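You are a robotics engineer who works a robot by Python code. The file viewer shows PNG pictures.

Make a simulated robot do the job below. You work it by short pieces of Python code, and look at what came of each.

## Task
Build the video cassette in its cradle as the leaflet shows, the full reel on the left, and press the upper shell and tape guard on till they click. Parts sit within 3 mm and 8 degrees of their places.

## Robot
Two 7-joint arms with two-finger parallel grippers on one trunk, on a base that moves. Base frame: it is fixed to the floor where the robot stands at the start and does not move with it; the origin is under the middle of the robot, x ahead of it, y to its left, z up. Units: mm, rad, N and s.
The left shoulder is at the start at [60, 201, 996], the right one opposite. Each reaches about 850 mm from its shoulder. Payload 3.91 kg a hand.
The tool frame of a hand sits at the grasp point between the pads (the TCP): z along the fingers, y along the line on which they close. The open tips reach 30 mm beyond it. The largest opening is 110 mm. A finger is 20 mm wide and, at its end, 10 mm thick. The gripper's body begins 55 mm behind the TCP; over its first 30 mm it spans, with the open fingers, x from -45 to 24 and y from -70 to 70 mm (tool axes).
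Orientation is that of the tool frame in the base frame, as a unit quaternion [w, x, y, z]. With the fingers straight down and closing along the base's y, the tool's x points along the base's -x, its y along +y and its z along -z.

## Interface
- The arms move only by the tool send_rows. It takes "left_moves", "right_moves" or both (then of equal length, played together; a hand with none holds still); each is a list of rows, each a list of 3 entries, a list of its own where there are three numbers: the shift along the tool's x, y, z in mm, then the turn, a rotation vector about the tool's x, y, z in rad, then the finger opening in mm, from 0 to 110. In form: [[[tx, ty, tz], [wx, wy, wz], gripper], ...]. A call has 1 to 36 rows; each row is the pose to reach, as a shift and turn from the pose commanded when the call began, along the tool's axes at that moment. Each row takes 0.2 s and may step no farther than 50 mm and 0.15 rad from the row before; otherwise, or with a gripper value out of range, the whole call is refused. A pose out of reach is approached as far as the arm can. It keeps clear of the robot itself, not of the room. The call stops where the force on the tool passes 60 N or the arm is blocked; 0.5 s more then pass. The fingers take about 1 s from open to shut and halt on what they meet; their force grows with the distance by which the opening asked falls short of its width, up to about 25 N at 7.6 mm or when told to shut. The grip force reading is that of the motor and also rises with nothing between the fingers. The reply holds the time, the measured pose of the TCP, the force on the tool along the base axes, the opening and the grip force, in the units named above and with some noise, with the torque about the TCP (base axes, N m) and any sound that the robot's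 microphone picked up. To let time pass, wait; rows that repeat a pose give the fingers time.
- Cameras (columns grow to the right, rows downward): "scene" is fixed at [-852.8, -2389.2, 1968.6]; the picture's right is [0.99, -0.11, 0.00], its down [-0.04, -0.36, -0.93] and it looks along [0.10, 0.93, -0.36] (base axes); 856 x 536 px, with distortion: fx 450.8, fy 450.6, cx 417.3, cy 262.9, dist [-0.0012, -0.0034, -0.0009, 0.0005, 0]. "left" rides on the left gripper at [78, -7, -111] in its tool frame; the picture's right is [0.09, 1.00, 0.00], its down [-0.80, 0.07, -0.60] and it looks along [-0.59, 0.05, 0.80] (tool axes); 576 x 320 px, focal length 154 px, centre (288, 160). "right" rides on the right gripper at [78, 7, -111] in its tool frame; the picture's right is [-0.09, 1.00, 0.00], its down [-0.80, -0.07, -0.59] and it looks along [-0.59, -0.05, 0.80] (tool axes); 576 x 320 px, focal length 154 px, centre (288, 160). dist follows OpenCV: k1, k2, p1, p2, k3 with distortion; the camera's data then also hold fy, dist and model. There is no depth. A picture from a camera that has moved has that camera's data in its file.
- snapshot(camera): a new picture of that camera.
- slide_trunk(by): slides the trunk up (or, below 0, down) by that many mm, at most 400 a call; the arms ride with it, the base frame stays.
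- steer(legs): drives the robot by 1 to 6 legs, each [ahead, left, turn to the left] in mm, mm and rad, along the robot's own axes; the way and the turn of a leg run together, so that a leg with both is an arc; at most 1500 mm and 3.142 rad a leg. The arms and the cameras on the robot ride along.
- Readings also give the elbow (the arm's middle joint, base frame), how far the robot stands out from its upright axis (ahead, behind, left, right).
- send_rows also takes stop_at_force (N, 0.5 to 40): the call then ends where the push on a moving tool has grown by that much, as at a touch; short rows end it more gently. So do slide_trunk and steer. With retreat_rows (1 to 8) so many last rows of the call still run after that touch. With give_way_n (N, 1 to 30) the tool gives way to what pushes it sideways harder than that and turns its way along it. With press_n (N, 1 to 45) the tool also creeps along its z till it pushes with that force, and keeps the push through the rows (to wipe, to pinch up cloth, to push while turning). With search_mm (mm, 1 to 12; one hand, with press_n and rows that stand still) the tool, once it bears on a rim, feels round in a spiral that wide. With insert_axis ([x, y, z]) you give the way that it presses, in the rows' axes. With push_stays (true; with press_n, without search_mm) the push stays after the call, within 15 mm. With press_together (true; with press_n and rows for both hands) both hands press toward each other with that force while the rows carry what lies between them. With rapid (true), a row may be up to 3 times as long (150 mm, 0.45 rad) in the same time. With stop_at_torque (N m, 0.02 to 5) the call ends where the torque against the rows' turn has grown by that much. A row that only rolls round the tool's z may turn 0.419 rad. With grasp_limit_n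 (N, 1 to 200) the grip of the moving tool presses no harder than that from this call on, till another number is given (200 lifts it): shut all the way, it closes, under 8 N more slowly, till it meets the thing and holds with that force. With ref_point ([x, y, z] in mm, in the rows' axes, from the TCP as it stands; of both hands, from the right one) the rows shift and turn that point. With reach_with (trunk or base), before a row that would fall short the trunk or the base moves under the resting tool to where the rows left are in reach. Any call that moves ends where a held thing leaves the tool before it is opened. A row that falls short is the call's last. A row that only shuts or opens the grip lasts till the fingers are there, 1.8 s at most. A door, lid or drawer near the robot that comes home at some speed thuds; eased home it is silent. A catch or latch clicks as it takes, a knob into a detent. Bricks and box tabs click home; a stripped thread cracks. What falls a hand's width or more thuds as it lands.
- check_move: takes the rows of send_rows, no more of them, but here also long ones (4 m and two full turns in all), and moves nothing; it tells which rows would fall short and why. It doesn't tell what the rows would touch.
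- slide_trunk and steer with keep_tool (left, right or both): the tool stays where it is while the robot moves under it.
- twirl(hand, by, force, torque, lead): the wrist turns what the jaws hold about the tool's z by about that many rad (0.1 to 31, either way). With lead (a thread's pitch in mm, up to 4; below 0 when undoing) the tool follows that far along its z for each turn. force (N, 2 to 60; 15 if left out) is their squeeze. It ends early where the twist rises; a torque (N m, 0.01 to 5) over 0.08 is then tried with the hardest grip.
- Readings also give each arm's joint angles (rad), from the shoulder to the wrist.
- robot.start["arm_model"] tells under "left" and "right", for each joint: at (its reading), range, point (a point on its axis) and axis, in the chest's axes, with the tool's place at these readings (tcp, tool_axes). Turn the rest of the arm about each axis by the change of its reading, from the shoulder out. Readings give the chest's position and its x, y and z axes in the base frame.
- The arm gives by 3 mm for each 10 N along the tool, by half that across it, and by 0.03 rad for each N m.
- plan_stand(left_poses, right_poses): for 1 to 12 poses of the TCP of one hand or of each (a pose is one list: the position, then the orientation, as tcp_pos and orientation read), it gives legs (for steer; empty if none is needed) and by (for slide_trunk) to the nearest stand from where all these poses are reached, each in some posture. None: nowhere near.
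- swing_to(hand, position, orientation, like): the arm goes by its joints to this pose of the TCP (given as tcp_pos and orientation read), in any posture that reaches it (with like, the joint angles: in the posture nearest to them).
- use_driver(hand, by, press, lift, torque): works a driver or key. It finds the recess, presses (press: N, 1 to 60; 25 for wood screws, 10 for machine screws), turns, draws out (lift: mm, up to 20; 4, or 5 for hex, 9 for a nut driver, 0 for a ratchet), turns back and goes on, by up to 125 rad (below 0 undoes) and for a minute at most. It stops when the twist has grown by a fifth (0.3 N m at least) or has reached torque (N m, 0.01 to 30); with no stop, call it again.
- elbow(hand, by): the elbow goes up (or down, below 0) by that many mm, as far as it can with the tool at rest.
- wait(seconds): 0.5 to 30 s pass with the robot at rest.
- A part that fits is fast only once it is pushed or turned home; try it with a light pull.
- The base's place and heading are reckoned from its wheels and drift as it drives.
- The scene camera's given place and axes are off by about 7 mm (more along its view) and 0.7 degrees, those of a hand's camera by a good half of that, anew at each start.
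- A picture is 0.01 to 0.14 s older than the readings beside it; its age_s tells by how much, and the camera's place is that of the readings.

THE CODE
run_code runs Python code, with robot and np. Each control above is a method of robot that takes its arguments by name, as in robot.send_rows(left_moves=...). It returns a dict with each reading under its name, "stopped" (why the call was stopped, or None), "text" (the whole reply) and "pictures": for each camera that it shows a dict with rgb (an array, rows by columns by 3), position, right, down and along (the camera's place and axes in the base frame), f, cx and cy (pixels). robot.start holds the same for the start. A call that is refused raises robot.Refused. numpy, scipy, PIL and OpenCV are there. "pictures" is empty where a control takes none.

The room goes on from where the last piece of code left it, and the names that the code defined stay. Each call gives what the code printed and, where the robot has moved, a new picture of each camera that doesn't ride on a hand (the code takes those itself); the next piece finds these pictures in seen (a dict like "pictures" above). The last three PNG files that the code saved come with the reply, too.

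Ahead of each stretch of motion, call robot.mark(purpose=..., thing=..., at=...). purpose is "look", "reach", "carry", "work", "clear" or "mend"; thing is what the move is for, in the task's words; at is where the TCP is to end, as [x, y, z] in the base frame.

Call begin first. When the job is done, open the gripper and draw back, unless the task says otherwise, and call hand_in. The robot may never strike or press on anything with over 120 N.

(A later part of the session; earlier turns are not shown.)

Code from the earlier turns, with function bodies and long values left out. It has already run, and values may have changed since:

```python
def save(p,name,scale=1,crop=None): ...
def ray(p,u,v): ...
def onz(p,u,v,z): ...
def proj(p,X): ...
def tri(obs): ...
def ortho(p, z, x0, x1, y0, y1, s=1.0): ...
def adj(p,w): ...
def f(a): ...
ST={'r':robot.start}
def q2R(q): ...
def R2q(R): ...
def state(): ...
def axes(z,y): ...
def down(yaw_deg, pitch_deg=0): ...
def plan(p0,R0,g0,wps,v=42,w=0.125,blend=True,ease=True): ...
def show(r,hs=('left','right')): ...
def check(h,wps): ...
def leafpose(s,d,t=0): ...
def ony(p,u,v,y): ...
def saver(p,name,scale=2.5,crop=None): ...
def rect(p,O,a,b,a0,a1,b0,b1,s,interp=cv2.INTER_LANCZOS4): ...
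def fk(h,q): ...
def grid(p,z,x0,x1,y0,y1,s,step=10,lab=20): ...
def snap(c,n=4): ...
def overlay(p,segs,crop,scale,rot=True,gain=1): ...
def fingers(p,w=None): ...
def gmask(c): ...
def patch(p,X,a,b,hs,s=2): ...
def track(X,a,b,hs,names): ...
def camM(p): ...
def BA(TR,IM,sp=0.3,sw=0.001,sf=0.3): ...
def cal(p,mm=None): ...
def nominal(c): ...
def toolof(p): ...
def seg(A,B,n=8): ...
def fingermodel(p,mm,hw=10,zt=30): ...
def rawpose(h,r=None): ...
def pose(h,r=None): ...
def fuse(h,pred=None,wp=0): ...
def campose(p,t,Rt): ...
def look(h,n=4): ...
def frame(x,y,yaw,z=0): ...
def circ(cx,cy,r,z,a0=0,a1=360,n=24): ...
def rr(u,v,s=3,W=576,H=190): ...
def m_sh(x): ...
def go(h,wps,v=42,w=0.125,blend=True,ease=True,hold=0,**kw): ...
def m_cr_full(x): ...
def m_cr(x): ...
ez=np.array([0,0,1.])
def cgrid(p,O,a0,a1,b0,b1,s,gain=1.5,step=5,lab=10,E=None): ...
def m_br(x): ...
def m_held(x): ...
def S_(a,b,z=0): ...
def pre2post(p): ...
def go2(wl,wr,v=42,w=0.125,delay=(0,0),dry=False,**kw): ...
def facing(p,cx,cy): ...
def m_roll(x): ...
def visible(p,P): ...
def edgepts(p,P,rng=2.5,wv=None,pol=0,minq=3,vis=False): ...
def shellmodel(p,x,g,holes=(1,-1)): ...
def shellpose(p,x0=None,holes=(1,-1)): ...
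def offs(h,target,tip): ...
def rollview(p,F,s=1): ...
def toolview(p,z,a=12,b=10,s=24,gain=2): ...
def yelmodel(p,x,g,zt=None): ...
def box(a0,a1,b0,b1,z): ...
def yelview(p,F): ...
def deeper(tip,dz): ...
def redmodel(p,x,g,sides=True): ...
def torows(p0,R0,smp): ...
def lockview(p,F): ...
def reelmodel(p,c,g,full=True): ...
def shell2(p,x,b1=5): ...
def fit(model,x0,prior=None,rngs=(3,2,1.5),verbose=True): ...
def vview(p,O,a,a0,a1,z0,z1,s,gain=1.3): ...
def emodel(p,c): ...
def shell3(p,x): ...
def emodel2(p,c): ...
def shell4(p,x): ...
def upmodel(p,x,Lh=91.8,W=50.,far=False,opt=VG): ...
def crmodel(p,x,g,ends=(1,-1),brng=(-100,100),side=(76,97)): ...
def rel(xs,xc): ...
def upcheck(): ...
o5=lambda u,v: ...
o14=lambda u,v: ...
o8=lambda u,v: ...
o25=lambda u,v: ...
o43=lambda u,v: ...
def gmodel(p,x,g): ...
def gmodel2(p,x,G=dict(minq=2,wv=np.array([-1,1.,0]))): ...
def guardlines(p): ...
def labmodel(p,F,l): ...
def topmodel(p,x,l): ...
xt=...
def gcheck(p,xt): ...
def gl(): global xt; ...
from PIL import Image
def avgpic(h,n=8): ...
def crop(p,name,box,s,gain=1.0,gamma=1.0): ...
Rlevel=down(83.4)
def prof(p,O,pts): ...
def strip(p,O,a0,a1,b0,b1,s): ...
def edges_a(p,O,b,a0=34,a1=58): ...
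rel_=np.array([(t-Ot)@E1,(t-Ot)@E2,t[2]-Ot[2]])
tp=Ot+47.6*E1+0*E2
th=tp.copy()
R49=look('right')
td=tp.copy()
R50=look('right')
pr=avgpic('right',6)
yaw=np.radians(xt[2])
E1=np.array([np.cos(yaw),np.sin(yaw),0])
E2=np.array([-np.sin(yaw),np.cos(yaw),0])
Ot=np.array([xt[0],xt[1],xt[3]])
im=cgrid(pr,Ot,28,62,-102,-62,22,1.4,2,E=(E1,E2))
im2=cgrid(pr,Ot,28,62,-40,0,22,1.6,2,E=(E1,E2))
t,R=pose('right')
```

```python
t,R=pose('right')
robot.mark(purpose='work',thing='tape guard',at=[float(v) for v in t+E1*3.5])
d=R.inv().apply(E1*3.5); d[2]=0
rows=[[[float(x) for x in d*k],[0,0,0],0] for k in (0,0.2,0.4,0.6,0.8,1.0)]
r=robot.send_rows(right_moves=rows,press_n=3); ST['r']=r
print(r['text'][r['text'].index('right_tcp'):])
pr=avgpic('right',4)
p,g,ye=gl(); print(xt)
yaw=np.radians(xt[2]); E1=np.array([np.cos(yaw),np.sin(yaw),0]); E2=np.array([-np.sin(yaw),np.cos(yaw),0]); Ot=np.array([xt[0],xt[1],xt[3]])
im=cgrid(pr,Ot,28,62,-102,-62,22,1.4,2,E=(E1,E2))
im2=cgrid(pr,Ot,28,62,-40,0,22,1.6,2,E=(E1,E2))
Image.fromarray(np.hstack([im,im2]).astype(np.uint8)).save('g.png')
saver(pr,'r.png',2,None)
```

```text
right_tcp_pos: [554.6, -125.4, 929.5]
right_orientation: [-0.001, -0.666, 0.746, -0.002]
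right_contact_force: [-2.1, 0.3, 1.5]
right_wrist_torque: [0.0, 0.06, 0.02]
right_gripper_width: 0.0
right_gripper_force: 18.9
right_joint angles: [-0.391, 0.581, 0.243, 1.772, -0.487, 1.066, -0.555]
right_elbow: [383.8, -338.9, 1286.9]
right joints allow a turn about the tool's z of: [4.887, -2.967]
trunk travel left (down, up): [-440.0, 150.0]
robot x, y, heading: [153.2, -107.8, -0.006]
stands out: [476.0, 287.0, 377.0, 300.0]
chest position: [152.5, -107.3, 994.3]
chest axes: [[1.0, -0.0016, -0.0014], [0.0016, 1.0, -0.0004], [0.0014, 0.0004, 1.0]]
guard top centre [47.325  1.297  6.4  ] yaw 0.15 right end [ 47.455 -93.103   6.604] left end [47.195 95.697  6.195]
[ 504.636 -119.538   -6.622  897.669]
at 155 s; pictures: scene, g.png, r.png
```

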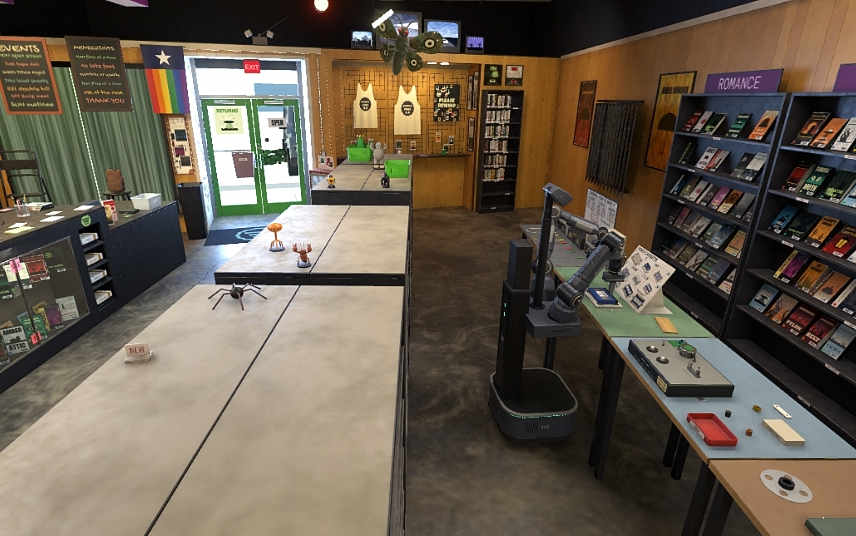

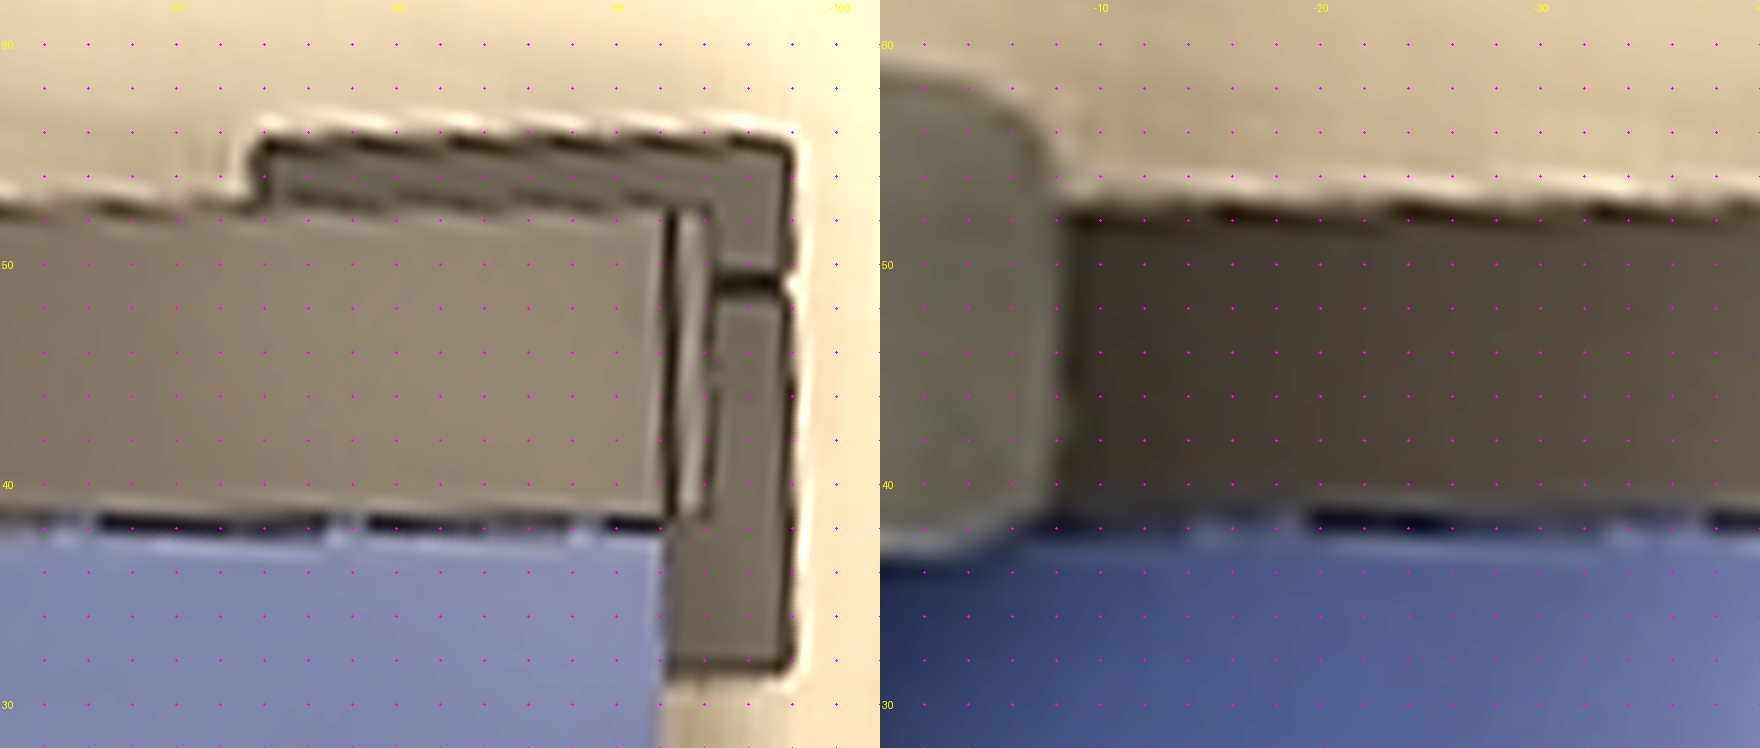

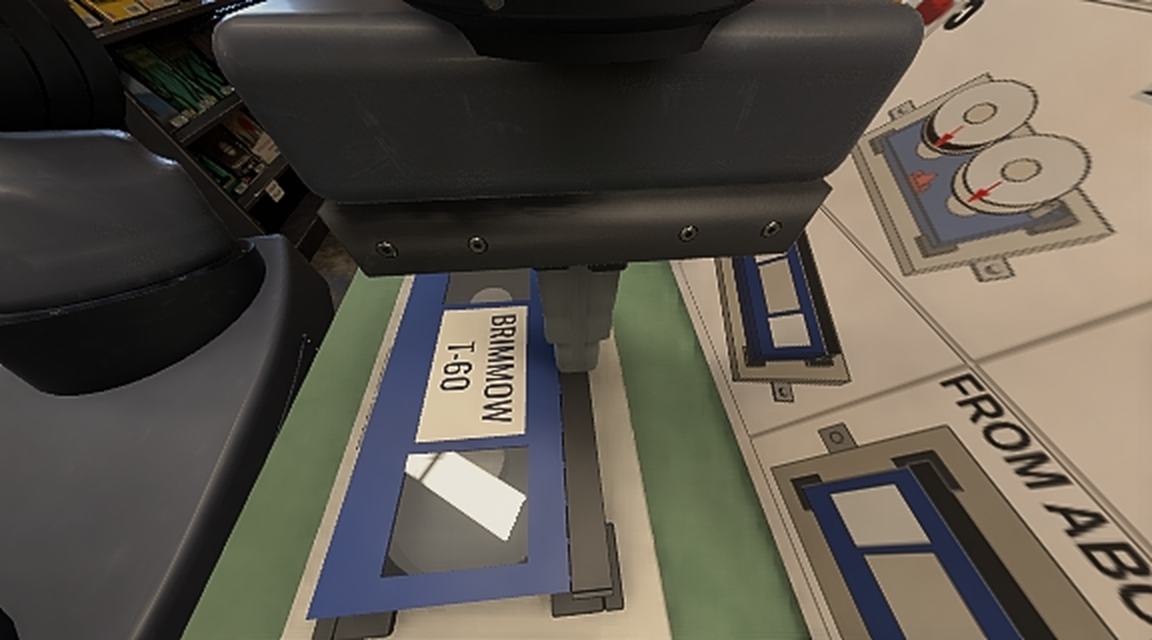

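```python
t,R=pose('right')
end=np.array([500.,-150.,1020.])
robot.mark(purpose='clear',thing='video cassette',at=[float(v) for v in end])
r=go('right',[(t+ez*15-E1*2,Rlevel,10),(end,Rlevel,110)],v=18,hold=2)
pr=avgpic('right',6); pl=avgpic('left',6)
saver(pr,'r.png',3,None)
p,g,ye=gl(); print(xt)
yaw=np.radians(xt[2]); E1=np.array([np.cos(yaw),np.sin(yaw),0]); E2=np.array([-np.sin(yaw),np.cos(yaw),0]); Ot=np.array([xt[0],xt[1],xt[3]])
Image.fromarray(cgrid(pr,Ot,-75,75,-125,125,6,1.4,10,E=(E1,E2)).astype(np.uint8)).save('g.png')
saver(pl,'l.png',3,None)
```

```text
dev tcp [ 4.  -0.3 -1.9] cam [ 3.4 -0.6 -1.8] rot mrad [ 3.   2.7 -5.1] [ 4.7  5.4 -7.6]
right [ 503.684 -150.453 1018.137] z [-0.004  0.004 -1.   ] yaw 83.04 F [0.3, -0.4, -0.1] T [0.02, -0.02, 0.0] w 110.0 gf 0.0
t 157.2 stopped None ["right joints allow a turn about the tool's z of: [3.84, -3.142]"]
guard top centre [  1.581 -27.157  92.145] yaw -0.12 right end [   1.261 -121.556   91.831] left end [ 1.902 67.242 92.458]
[ 505.19  -122.252   -6.77   900.267]
at 157 s; pictures: scene, r.png, g.png, l.png
```

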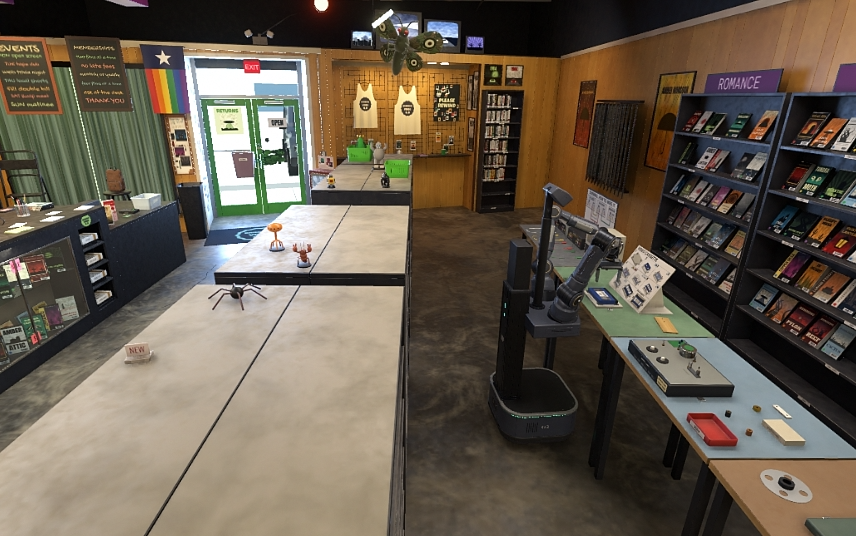

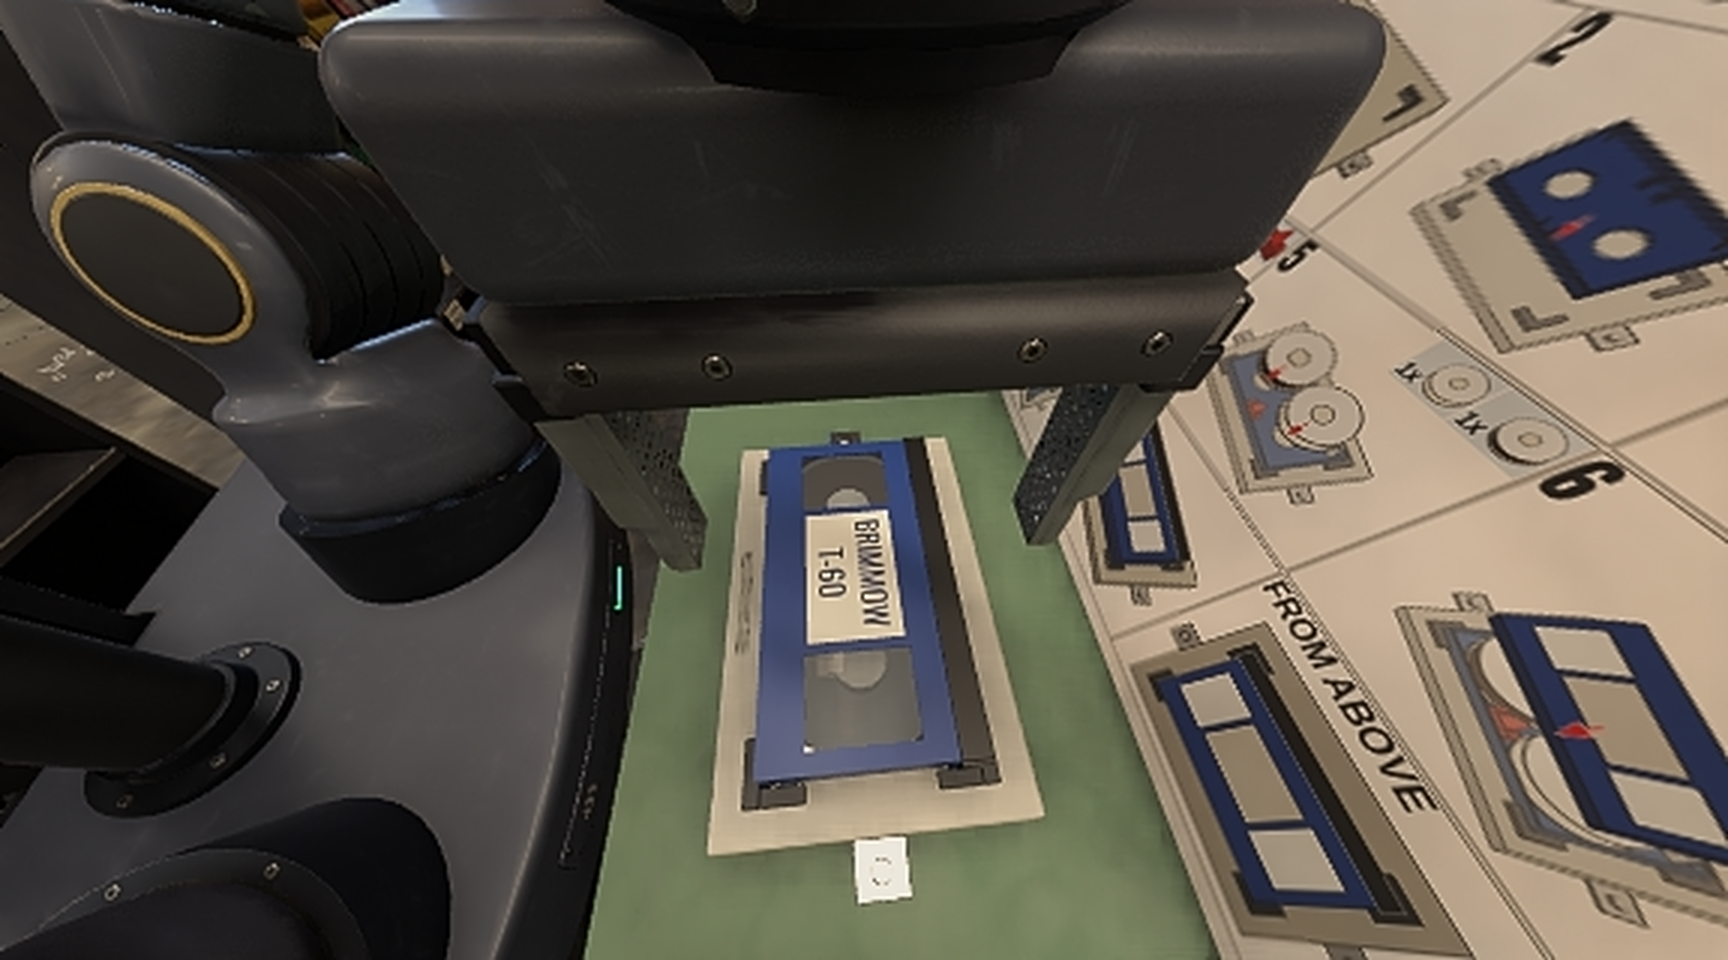

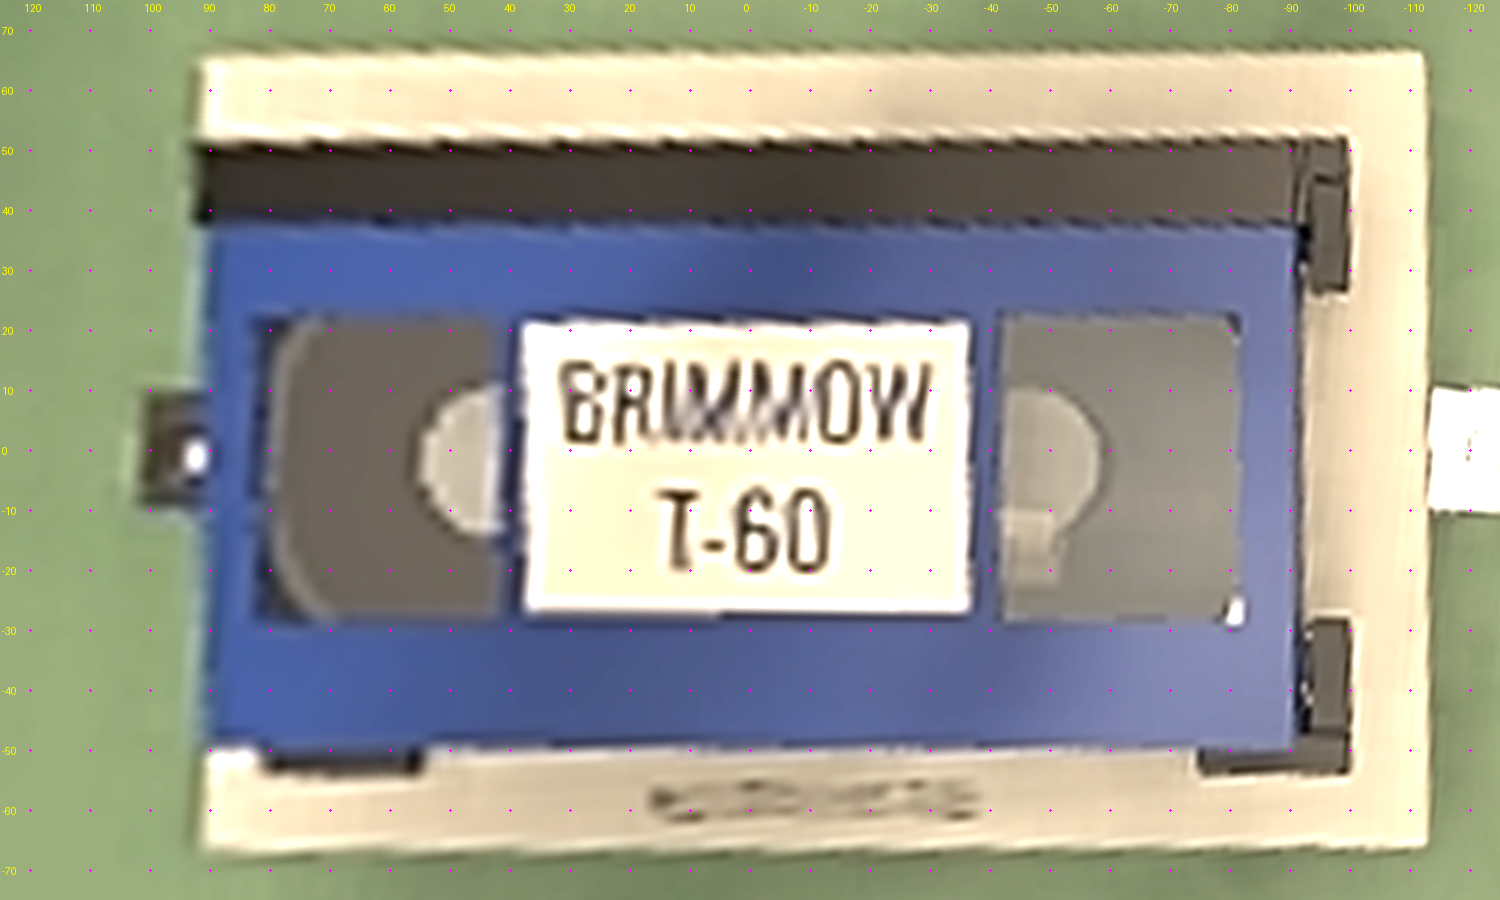

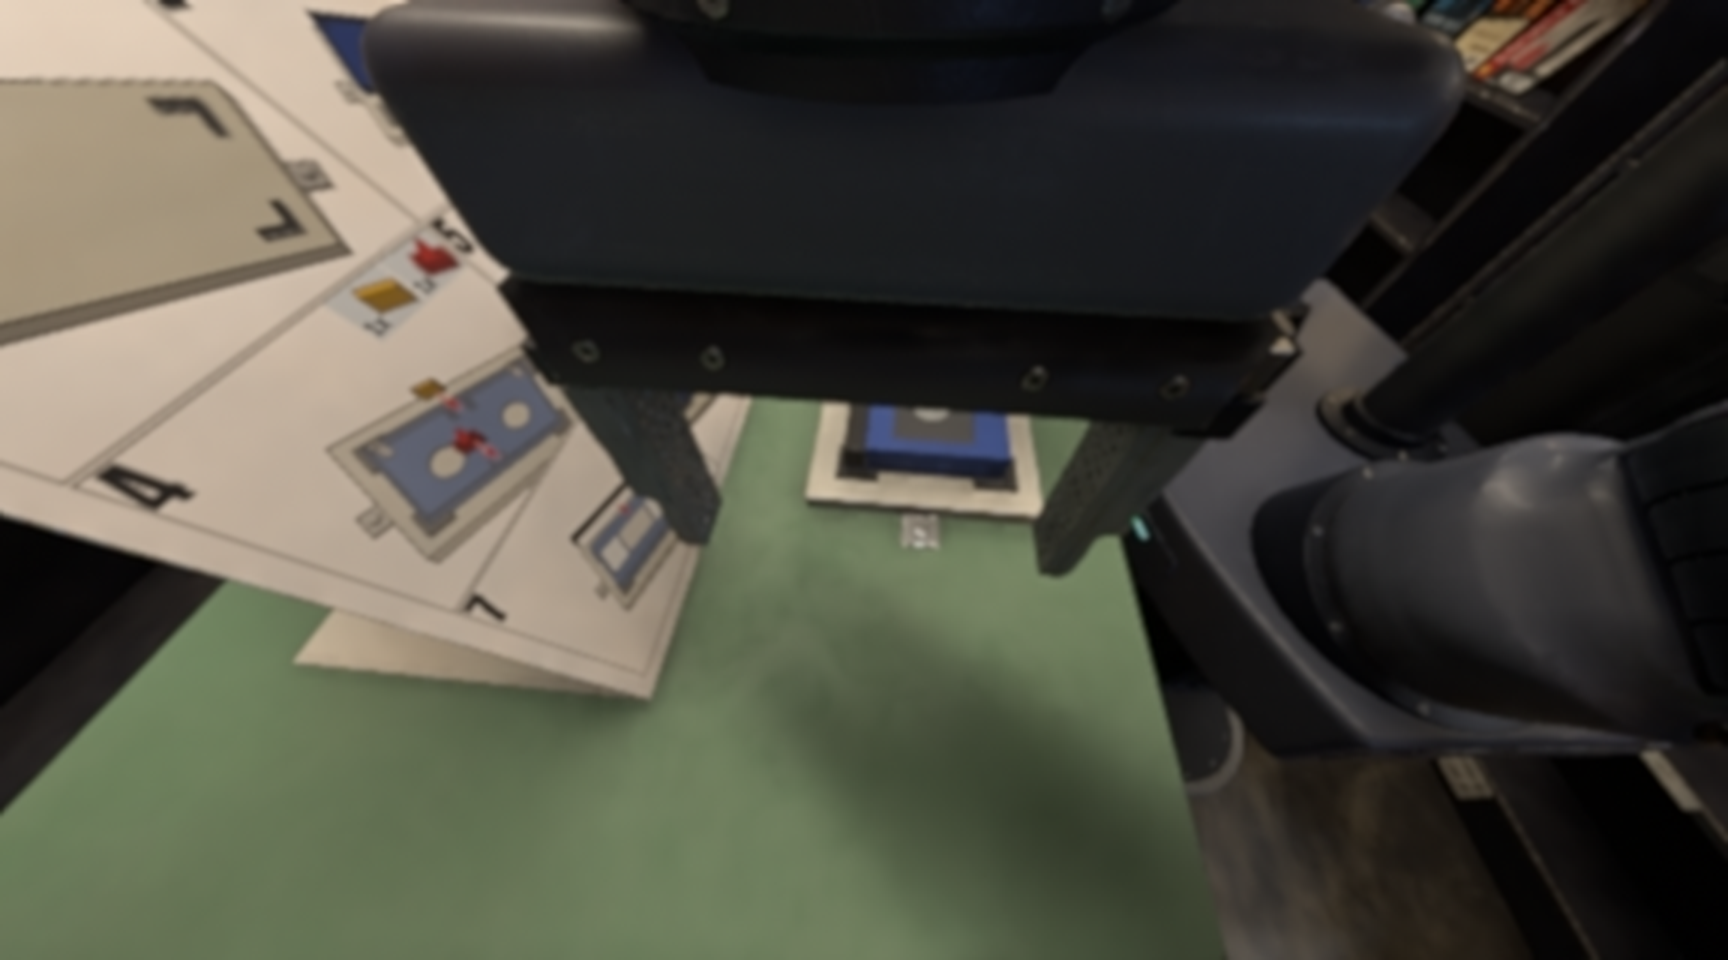

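Request:
hand_in()

```text
Handed in.
```

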